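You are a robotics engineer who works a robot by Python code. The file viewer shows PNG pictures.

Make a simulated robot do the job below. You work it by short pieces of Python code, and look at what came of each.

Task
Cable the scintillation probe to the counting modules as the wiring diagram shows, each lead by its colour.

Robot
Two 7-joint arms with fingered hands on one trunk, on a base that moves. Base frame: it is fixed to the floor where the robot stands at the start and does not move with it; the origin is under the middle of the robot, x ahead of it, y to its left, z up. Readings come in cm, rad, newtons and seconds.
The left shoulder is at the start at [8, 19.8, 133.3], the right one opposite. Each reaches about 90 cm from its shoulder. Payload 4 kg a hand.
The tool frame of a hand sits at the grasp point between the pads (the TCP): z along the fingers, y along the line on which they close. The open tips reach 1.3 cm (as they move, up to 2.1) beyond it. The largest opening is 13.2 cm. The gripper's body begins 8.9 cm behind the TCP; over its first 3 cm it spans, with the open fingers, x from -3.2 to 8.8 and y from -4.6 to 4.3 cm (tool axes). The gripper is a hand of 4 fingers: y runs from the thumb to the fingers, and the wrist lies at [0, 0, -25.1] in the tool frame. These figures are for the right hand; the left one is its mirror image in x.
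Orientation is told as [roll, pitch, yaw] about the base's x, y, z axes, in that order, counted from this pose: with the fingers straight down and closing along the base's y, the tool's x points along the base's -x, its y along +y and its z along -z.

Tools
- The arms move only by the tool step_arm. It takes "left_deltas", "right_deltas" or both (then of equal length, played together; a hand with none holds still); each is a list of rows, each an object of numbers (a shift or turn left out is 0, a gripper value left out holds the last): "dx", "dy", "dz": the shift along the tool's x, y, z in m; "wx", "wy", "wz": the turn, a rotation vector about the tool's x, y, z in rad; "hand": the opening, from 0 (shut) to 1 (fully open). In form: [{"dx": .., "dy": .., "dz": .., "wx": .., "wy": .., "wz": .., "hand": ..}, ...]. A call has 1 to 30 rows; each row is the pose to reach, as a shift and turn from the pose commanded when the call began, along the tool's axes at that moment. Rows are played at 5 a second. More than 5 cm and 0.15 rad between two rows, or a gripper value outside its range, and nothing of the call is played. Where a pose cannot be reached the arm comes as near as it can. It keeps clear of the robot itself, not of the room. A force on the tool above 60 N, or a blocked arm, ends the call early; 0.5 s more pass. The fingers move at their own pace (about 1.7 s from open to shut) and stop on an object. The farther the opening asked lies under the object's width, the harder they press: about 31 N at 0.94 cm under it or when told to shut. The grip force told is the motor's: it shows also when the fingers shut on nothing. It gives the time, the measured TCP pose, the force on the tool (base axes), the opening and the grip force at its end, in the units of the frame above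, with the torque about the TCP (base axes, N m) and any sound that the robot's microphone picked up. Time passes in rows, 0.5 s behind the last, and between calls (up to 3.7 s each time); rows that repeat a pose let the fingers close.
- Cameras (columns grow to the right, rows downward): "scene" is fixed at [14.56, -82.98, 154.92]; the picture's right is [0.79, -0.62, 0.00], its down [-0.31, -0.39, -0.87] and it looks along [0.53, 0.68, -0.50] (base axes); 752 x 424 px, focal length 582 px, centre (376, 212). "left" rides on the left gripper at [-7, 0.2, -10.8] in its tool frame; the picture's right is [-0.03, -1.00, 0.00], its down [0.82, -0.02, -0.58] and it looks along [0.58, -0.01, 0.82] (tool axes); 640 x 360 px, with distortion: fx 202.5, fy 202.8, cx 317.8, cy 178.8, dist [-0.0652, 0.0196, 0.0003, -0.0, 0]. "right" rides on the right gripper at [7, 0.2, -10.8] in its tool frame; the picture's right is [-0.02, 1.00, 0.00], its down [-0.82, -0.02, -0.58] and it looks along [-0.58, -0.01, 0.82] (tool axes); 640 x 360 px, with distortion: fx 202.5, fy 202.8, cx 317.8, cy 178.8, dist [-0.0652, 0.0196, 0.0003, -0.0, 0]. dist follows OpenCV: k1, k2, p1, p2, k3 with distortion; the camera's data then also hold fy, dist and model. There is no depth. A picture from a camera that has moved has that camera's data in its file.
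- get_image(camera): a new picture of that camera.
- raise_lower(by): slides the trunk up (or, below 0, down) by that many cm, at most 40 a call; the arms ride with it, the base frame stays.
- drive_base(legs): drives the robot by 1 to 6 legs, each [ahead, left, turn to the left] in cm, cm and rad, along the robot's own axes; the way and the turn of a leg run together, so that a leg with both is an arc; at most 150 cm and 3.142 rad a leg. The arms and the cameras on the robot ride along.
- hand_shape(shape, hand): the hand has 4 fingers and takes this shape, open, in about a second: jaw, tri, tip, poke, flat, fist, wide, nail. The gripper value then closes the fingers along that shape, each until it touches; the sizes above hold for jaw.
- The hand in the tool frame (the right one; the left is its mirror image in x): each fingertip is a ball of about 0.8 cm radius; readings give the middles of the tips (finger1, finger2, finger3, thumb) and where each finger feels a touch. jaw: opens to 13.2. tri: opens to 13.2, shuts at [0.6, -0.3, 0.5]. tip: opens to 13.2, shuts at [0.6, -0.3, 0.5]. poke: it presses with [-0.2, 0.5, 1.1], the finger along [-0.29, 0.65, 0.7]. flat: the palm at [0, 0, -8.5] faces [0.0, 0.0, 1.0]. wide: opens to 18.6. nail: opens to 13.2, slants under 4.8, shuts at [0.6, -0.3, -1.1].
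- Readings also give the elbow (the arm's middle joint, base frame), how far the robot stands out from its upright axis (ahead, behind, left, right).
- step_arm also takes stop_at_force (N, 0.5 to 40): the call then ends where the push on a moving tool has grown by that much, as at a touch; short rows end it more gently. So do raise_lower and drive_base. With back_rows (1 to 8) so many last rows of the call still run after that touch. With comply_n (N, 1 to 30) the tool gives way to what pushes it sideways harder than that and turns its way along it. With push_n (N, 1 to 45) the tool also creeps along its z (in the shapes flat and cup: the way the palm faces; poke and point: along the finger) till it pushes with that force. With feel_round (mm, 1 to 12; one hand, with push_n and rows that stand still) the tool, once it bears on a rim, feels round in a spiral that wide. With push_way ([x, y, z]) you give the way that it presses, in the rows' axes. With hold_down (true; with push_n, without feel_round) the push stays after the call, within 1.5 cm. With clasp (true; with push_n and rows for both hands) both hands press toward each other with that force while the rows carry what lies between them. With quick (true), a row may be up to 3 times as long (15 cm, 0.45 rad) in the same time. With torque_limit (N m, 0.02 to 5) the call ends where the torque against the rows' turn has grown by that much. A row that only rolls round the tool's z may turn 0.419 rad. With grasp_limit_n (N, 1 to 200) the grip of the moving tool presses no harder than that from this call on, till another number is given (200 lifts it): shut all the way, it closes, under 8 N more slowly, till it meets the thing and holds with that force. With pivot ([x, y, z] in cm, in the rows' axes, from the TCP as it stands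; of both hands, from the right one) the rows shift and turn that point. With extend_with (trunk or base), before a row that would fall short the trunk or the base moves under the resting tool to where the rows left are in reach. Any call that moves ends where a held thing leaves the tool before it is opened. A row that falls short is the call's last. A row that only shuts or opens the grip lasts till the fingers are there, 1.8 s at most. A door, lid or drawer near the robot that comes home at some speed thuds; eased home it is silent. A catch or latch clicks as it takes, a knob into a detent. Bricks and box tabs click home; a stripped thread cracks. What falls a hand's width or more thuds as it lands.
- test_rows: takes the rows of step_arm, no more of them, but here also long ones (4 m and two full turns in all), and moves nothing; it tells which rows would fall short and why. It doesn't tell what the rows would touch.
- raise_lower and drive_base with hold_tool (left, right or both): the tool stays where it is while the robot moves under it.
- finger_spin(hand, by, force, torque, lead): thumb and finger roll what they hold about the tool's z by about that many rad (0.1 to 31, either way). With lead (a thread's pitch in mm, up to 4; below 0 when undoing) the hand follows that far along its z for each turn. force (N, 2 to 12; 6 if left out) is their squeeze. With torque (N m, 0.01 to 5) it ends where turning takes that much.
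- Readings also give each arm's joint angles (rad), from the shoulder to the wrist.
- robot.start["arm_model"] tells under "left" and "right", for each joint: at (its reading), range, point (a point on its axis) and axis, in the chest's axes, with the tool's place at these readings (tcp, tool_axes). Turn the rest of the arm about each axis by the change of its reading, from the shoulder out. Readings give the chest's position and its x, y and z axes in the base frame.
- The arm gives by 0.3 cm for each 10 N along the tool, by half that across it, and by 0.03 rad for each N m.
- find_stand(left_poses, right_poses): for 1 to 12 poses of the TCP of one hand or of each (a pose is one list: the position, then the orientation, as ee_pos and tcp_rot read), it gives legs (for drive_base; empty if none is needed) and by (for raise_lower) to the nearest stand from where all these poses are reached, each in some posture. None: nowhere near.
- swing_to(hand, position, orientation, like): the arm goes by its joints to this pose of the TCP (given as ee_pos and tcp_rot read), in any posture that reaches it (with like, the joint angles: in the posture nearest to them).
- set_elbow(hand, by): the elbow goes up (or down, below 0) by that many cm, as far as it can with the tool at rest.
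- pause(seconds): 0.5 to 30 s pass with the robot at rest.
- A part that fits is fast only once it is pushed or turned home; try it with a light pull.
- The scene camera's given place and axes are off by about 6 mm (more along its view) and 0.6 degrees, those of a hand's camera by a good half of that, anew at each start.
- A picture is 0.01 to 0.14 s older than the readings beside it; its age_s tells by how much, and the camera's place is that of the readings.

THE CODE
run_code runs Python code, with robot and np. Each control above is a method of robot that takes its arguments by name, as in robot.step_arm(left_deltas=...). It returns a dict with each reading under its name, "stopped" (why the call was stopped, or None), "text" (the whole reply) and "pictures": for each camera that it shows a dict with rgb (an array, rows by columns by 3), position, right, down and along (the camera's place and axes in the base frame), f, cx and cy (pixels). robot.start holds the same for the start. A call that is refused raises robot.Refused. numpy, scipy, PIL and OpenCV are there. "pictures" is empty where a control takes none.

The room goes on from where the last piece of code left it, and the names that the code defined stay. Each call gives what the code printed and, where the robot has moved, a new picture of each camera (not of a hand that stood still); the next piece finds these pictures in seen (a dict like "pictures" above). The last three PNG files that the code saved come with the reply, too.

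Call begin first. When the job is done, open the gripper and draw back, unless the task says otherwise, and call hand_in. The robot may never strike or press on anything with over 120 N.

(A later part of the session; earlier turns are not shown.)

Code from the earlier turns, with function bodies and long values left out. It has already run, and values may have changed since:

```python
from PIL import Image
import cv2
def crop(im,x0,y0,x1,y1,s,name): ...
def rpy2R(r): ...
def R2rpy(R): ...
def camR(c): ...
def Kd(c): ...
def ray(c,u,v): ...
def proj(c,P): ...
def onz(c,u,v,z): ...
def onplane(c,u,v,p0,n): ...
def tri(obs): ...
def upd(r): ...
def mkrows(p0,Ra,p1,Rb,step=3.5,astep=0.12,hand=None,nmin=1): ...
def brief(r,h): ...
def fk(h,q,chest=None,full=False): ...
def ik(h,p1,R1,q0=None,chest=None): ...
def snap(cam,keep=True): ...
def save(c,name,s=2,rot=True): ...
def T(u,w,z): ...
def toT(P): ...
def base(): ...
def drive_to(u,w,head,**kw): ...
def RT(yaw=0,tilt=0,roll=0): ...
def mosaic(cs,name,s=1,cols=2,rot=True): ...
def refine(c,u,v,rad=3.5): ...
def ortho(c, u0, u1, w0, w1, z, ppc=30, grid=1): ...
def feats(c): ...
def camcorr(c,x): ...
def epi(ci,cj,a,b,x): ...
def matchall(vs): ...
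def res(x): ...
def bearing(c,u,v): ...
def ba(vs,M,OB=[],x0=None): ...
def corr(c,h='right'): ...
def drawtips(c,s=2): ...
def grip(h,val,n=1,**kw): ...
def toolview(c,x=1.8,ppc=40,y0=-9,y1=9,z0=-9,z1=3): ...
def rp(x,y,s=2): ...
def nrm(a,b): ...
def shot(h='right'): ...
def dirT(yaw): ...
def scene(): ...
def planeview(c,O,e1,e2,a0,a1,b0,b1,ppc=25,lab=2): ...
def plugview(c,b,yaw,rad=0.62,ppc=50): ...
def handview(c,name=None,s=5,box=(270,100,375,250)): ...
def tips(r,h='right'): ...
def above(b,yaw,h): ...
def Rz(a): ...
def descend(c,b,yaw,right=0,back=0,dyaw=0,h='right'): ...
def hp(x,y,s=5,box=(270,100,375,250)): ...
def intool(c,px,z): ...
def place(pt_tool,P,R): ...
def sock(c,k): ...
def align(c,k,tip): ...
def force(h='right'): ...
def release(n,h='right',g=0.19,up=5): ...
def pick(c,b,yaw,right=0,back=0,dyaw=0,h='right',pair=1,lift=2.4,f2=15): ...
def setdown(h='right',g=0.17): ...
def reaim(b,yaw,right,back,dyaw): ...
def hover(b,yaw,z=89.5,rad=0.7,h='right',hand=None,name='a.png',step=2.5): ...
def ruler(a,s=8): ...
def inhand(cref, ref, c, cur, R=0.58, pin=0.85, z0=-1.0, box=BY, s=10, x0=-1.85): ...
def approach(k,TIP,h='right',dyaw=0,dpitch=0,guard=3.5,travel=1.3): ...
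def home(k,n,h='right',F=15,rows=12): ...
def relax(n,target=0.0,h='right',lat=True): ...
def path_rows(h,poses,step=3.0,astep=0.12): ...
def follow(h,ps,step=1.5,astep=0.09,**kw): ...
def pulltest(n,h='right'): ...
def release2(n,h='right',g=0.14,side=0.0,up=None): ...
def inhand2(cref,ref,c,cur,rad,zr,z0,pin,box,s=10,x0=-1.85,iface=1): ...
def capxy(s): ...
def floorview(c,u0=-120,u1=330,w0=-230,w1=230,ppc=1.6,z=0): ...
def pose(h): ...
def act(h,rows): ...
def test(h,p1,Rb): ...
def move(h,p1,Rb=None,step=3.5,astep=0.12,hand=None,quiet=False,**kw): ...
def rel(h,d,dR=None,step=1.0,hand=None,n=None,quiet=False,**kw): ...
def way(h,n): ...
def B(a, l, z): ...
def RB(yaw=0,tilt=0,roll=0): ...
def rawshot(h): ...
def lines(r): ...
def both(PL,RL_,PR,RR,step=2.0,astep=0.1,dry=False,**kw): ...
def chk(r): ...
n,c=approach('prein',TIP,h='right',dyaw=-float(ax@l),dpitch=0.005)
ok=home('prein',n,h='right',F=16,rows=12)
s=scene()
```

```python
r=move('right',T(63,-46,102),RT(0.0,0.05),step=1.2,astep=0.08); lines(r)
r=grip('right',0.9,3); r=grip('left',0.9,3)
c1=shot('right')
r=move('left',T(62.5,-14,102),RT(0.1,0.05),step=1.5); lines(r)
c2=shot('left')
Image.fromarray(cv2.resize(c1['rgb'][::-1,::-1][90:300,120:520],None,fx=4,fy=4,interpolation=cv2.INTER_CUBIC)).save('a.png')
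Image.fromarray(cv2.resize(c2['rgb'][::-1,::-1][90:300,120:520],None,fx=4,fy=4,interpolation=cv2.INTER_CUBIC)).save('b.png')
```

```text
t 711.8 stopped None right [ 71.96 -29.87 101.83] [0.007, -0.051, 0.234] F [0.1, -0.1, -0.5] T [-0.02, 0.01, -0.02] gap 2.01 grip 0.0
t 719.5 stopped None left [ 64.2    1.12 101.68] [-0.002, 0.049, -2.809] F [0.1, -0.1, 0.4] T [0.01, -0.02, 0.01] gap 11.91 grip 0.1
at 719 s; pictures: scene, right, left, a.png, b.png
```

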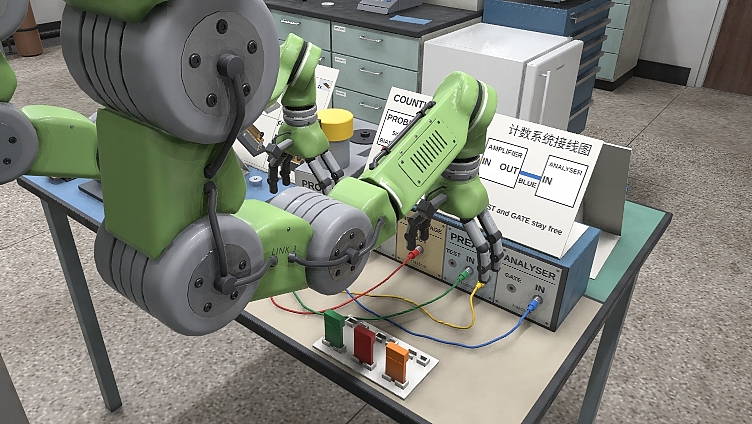

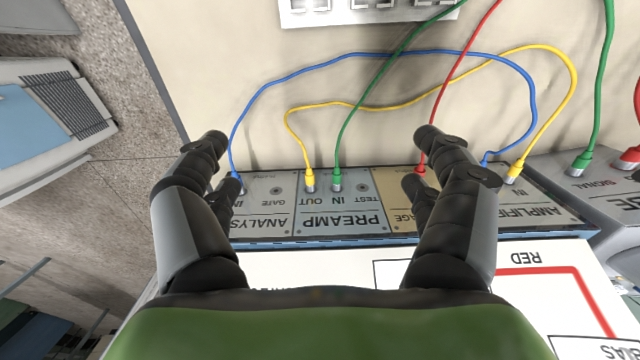

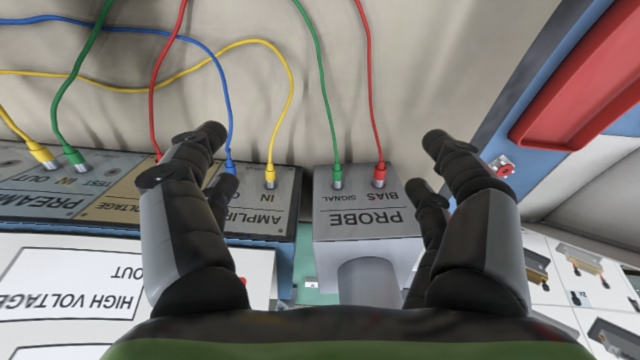

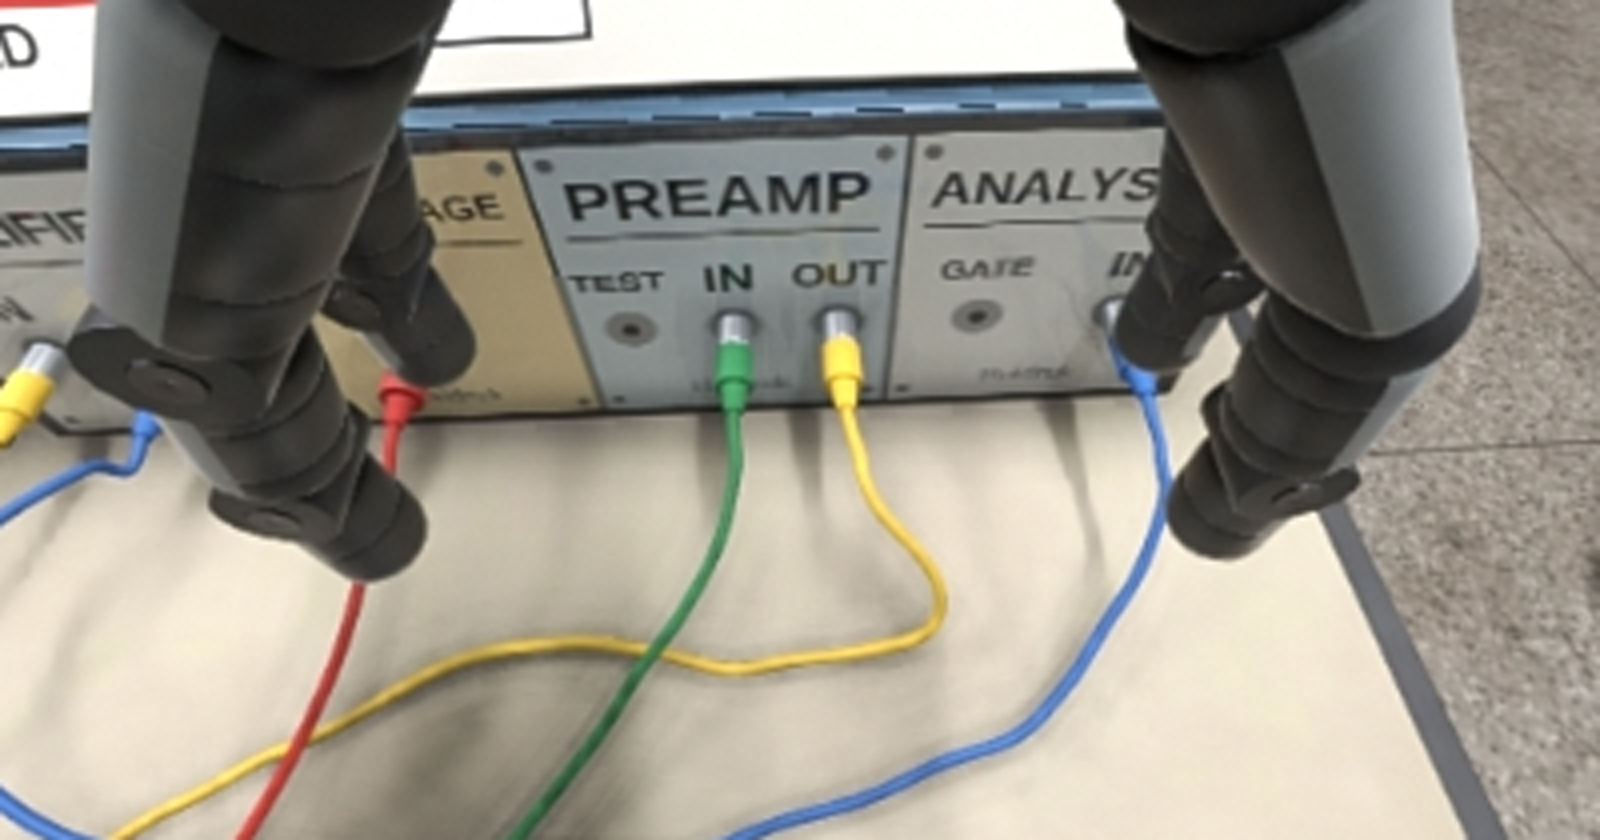

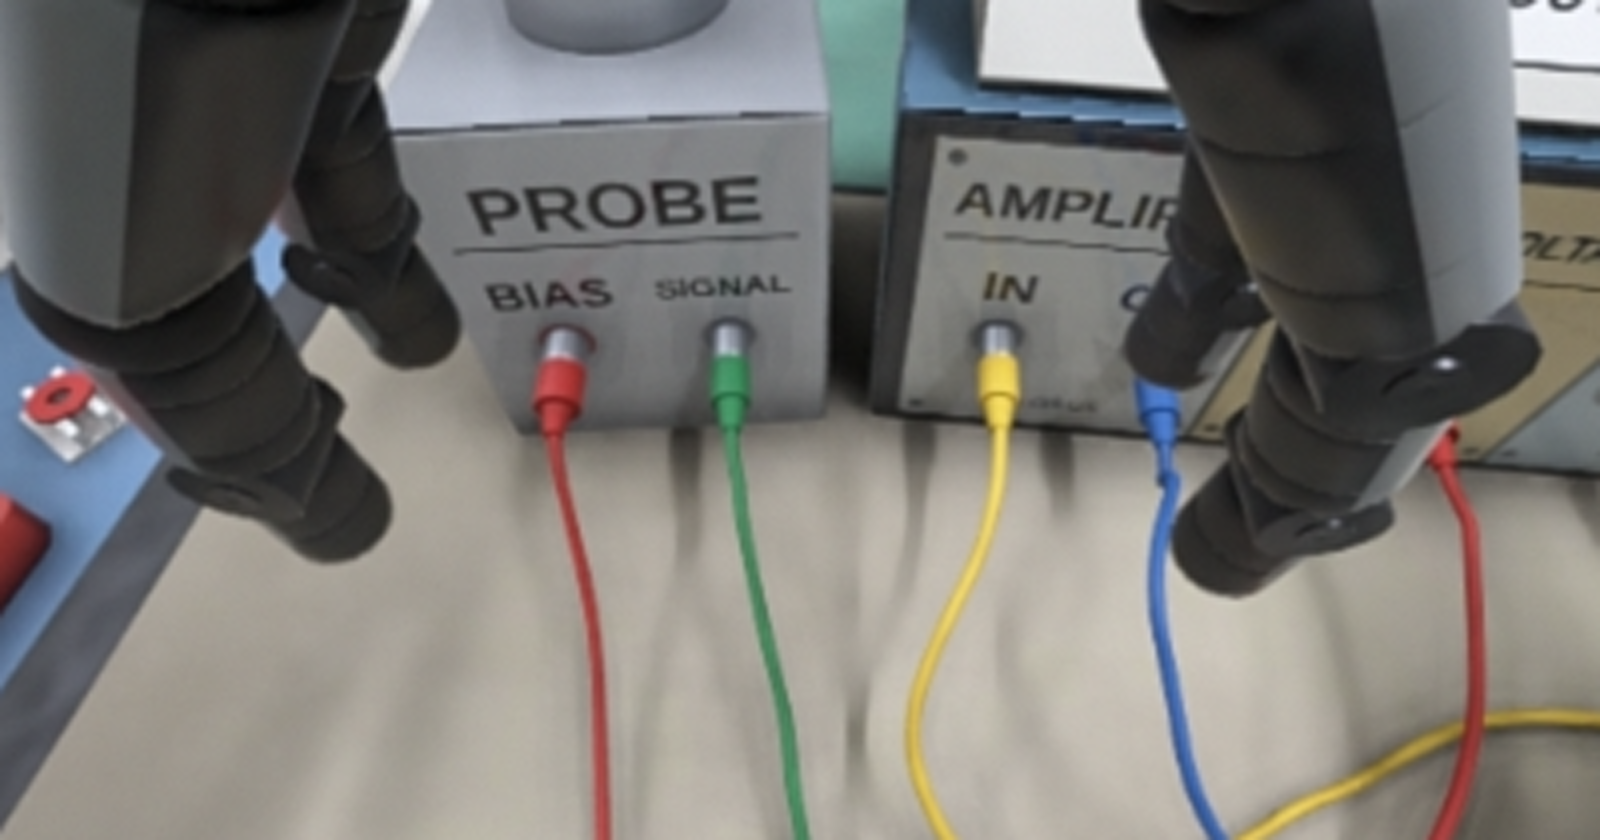

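```python
r=both(T(60,-5,113),RT(0.0,0.3),T(60,-46,113),RT(0.0,0.3),step=2.0)
r=drive_to(-14,-27,0)
r=robot.pause(seconds=3); upd(r); print([l for l in r['text'].split('\n') if 'heard' in l or 'touch' in l or 'gap' in l])
s=scene()
Image.fromarray(cv2.resize(s['rgb'][70:400,230:640],None,fx=4,fy=4,interpolation=cv2.INTER_CUBIC)).save('a.png')
s0=robot.start['pictures']['scene']['rgb']
Image.fromarray(cv2.resize(np.vstack([s0,s['rgb']]),None,fx=1.7,fy=1.7,interpolation=cv2.INTER_CUBIC)).save('b.png')
```

```text
left [ 59.83  -5.   113.13] F [-0.4, 0.5, -0.6] touch None [0.077, -0.529, 1.504, 1.216, 2.234, 2.431, 0.578]
right [ 59.94 -46.12 113.08] F [-0.2, -0.7, 0.0] touch None [-0.03, -0.487, 1.431, 1.276, 0.955, -2.473, -0.59]
base [-14.39 -26.54] head -0.001 stopped None t 724.0
['left_finger_gap: 11.91', 'right_finger_gap: 11.78']
at 727 s; pictures: scene, right, left, a.png, b.png
```

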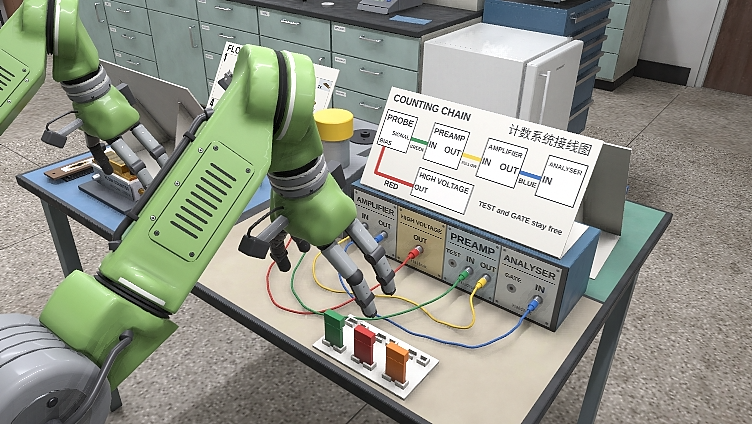

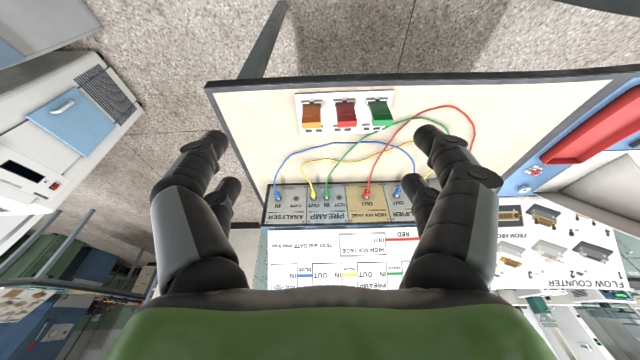

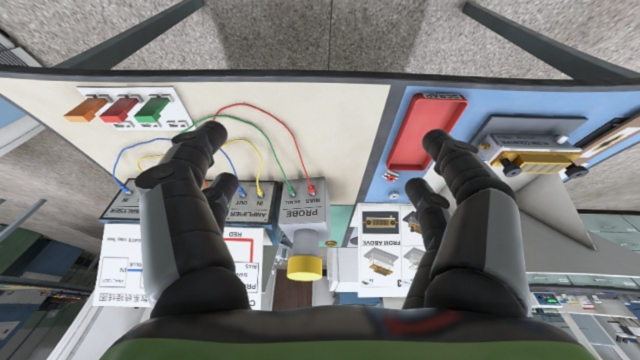

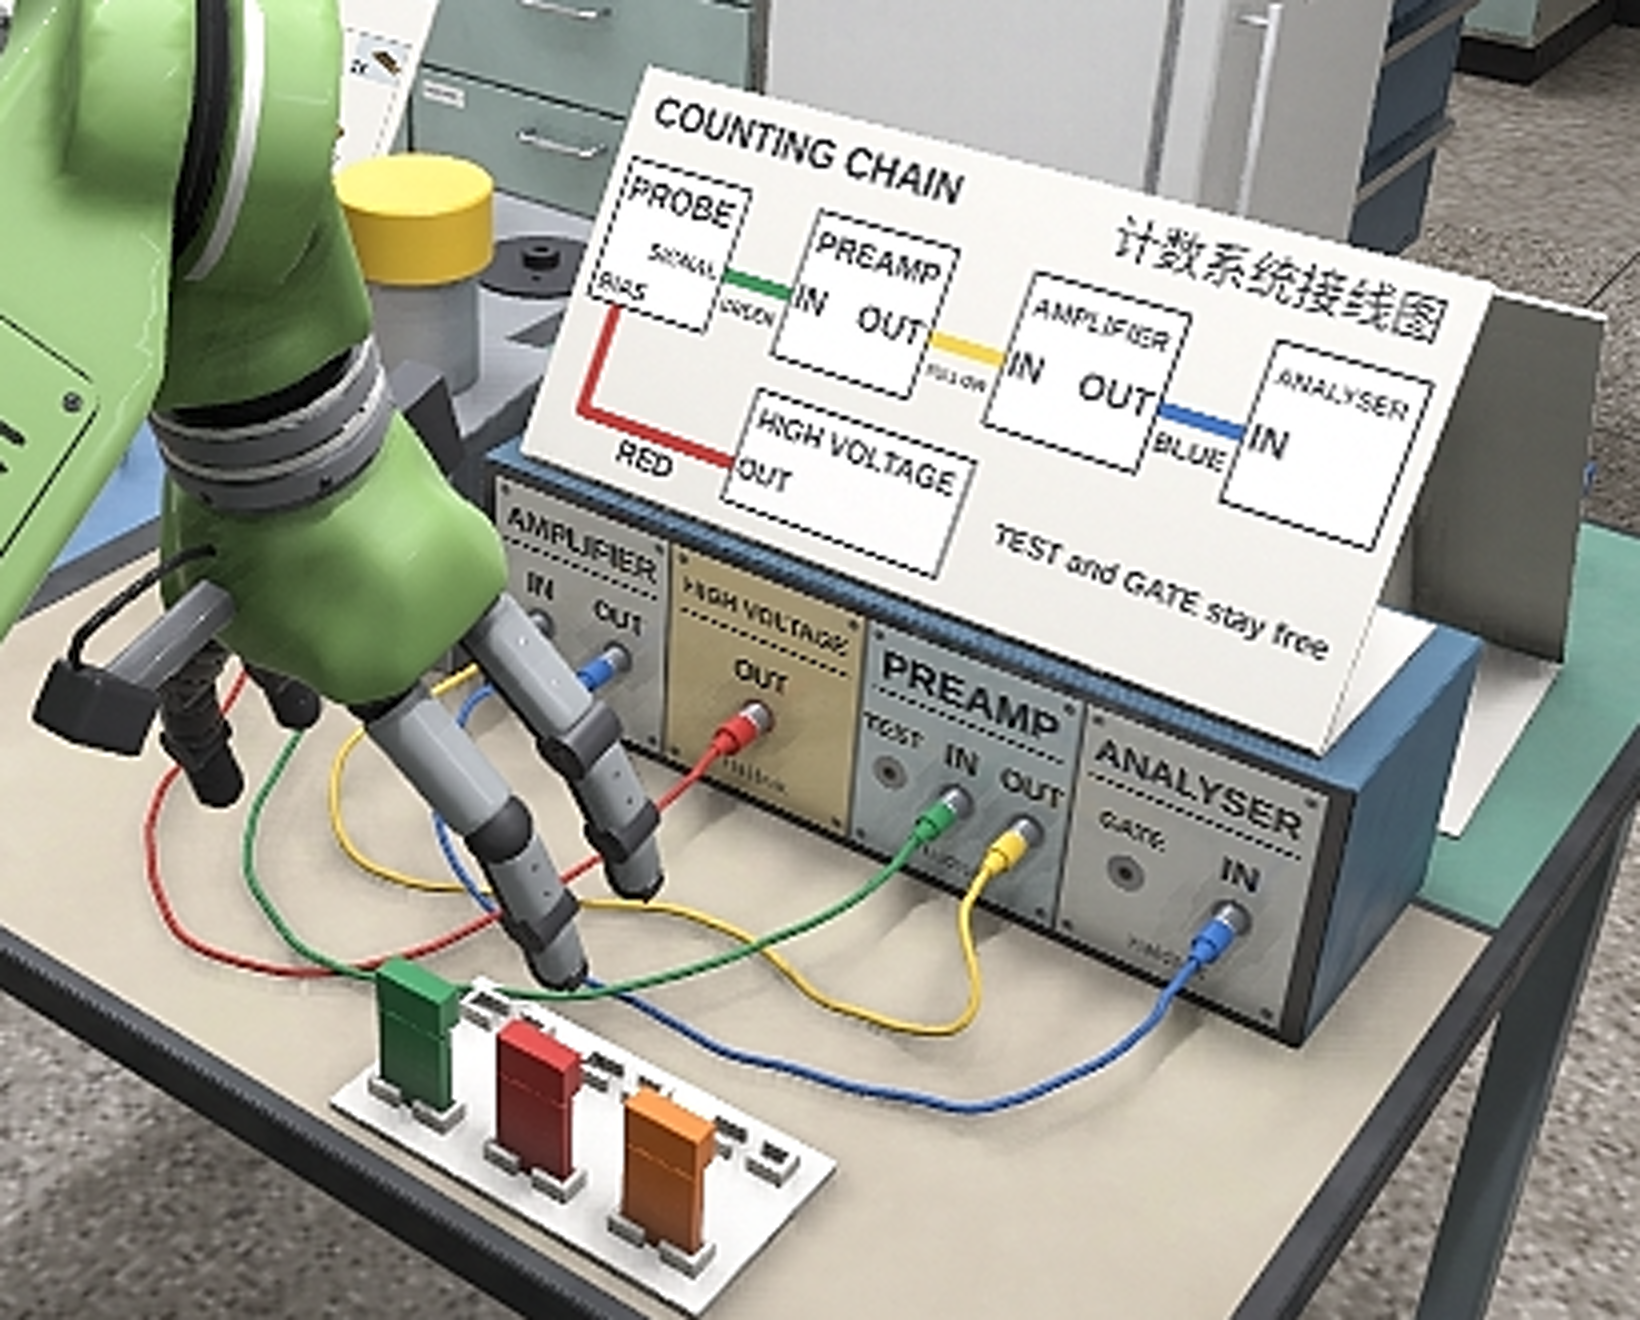

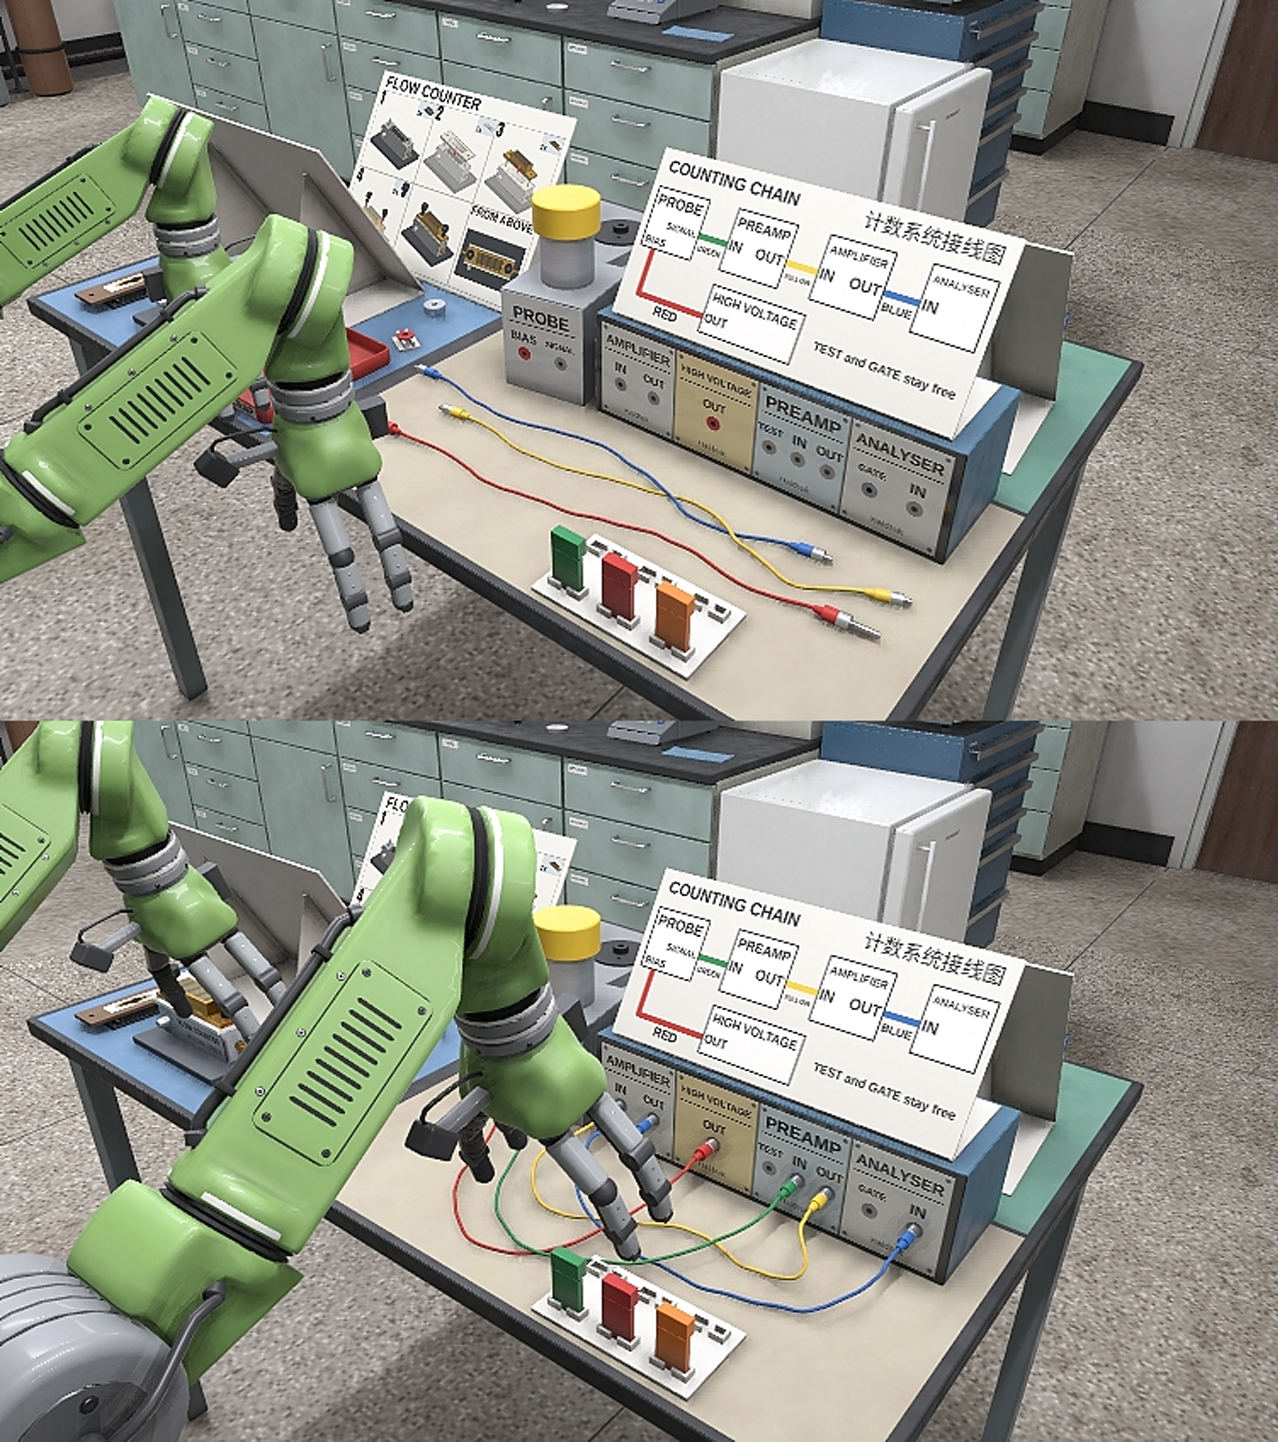

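Request:
hand_in()

```text
Handed in.
```

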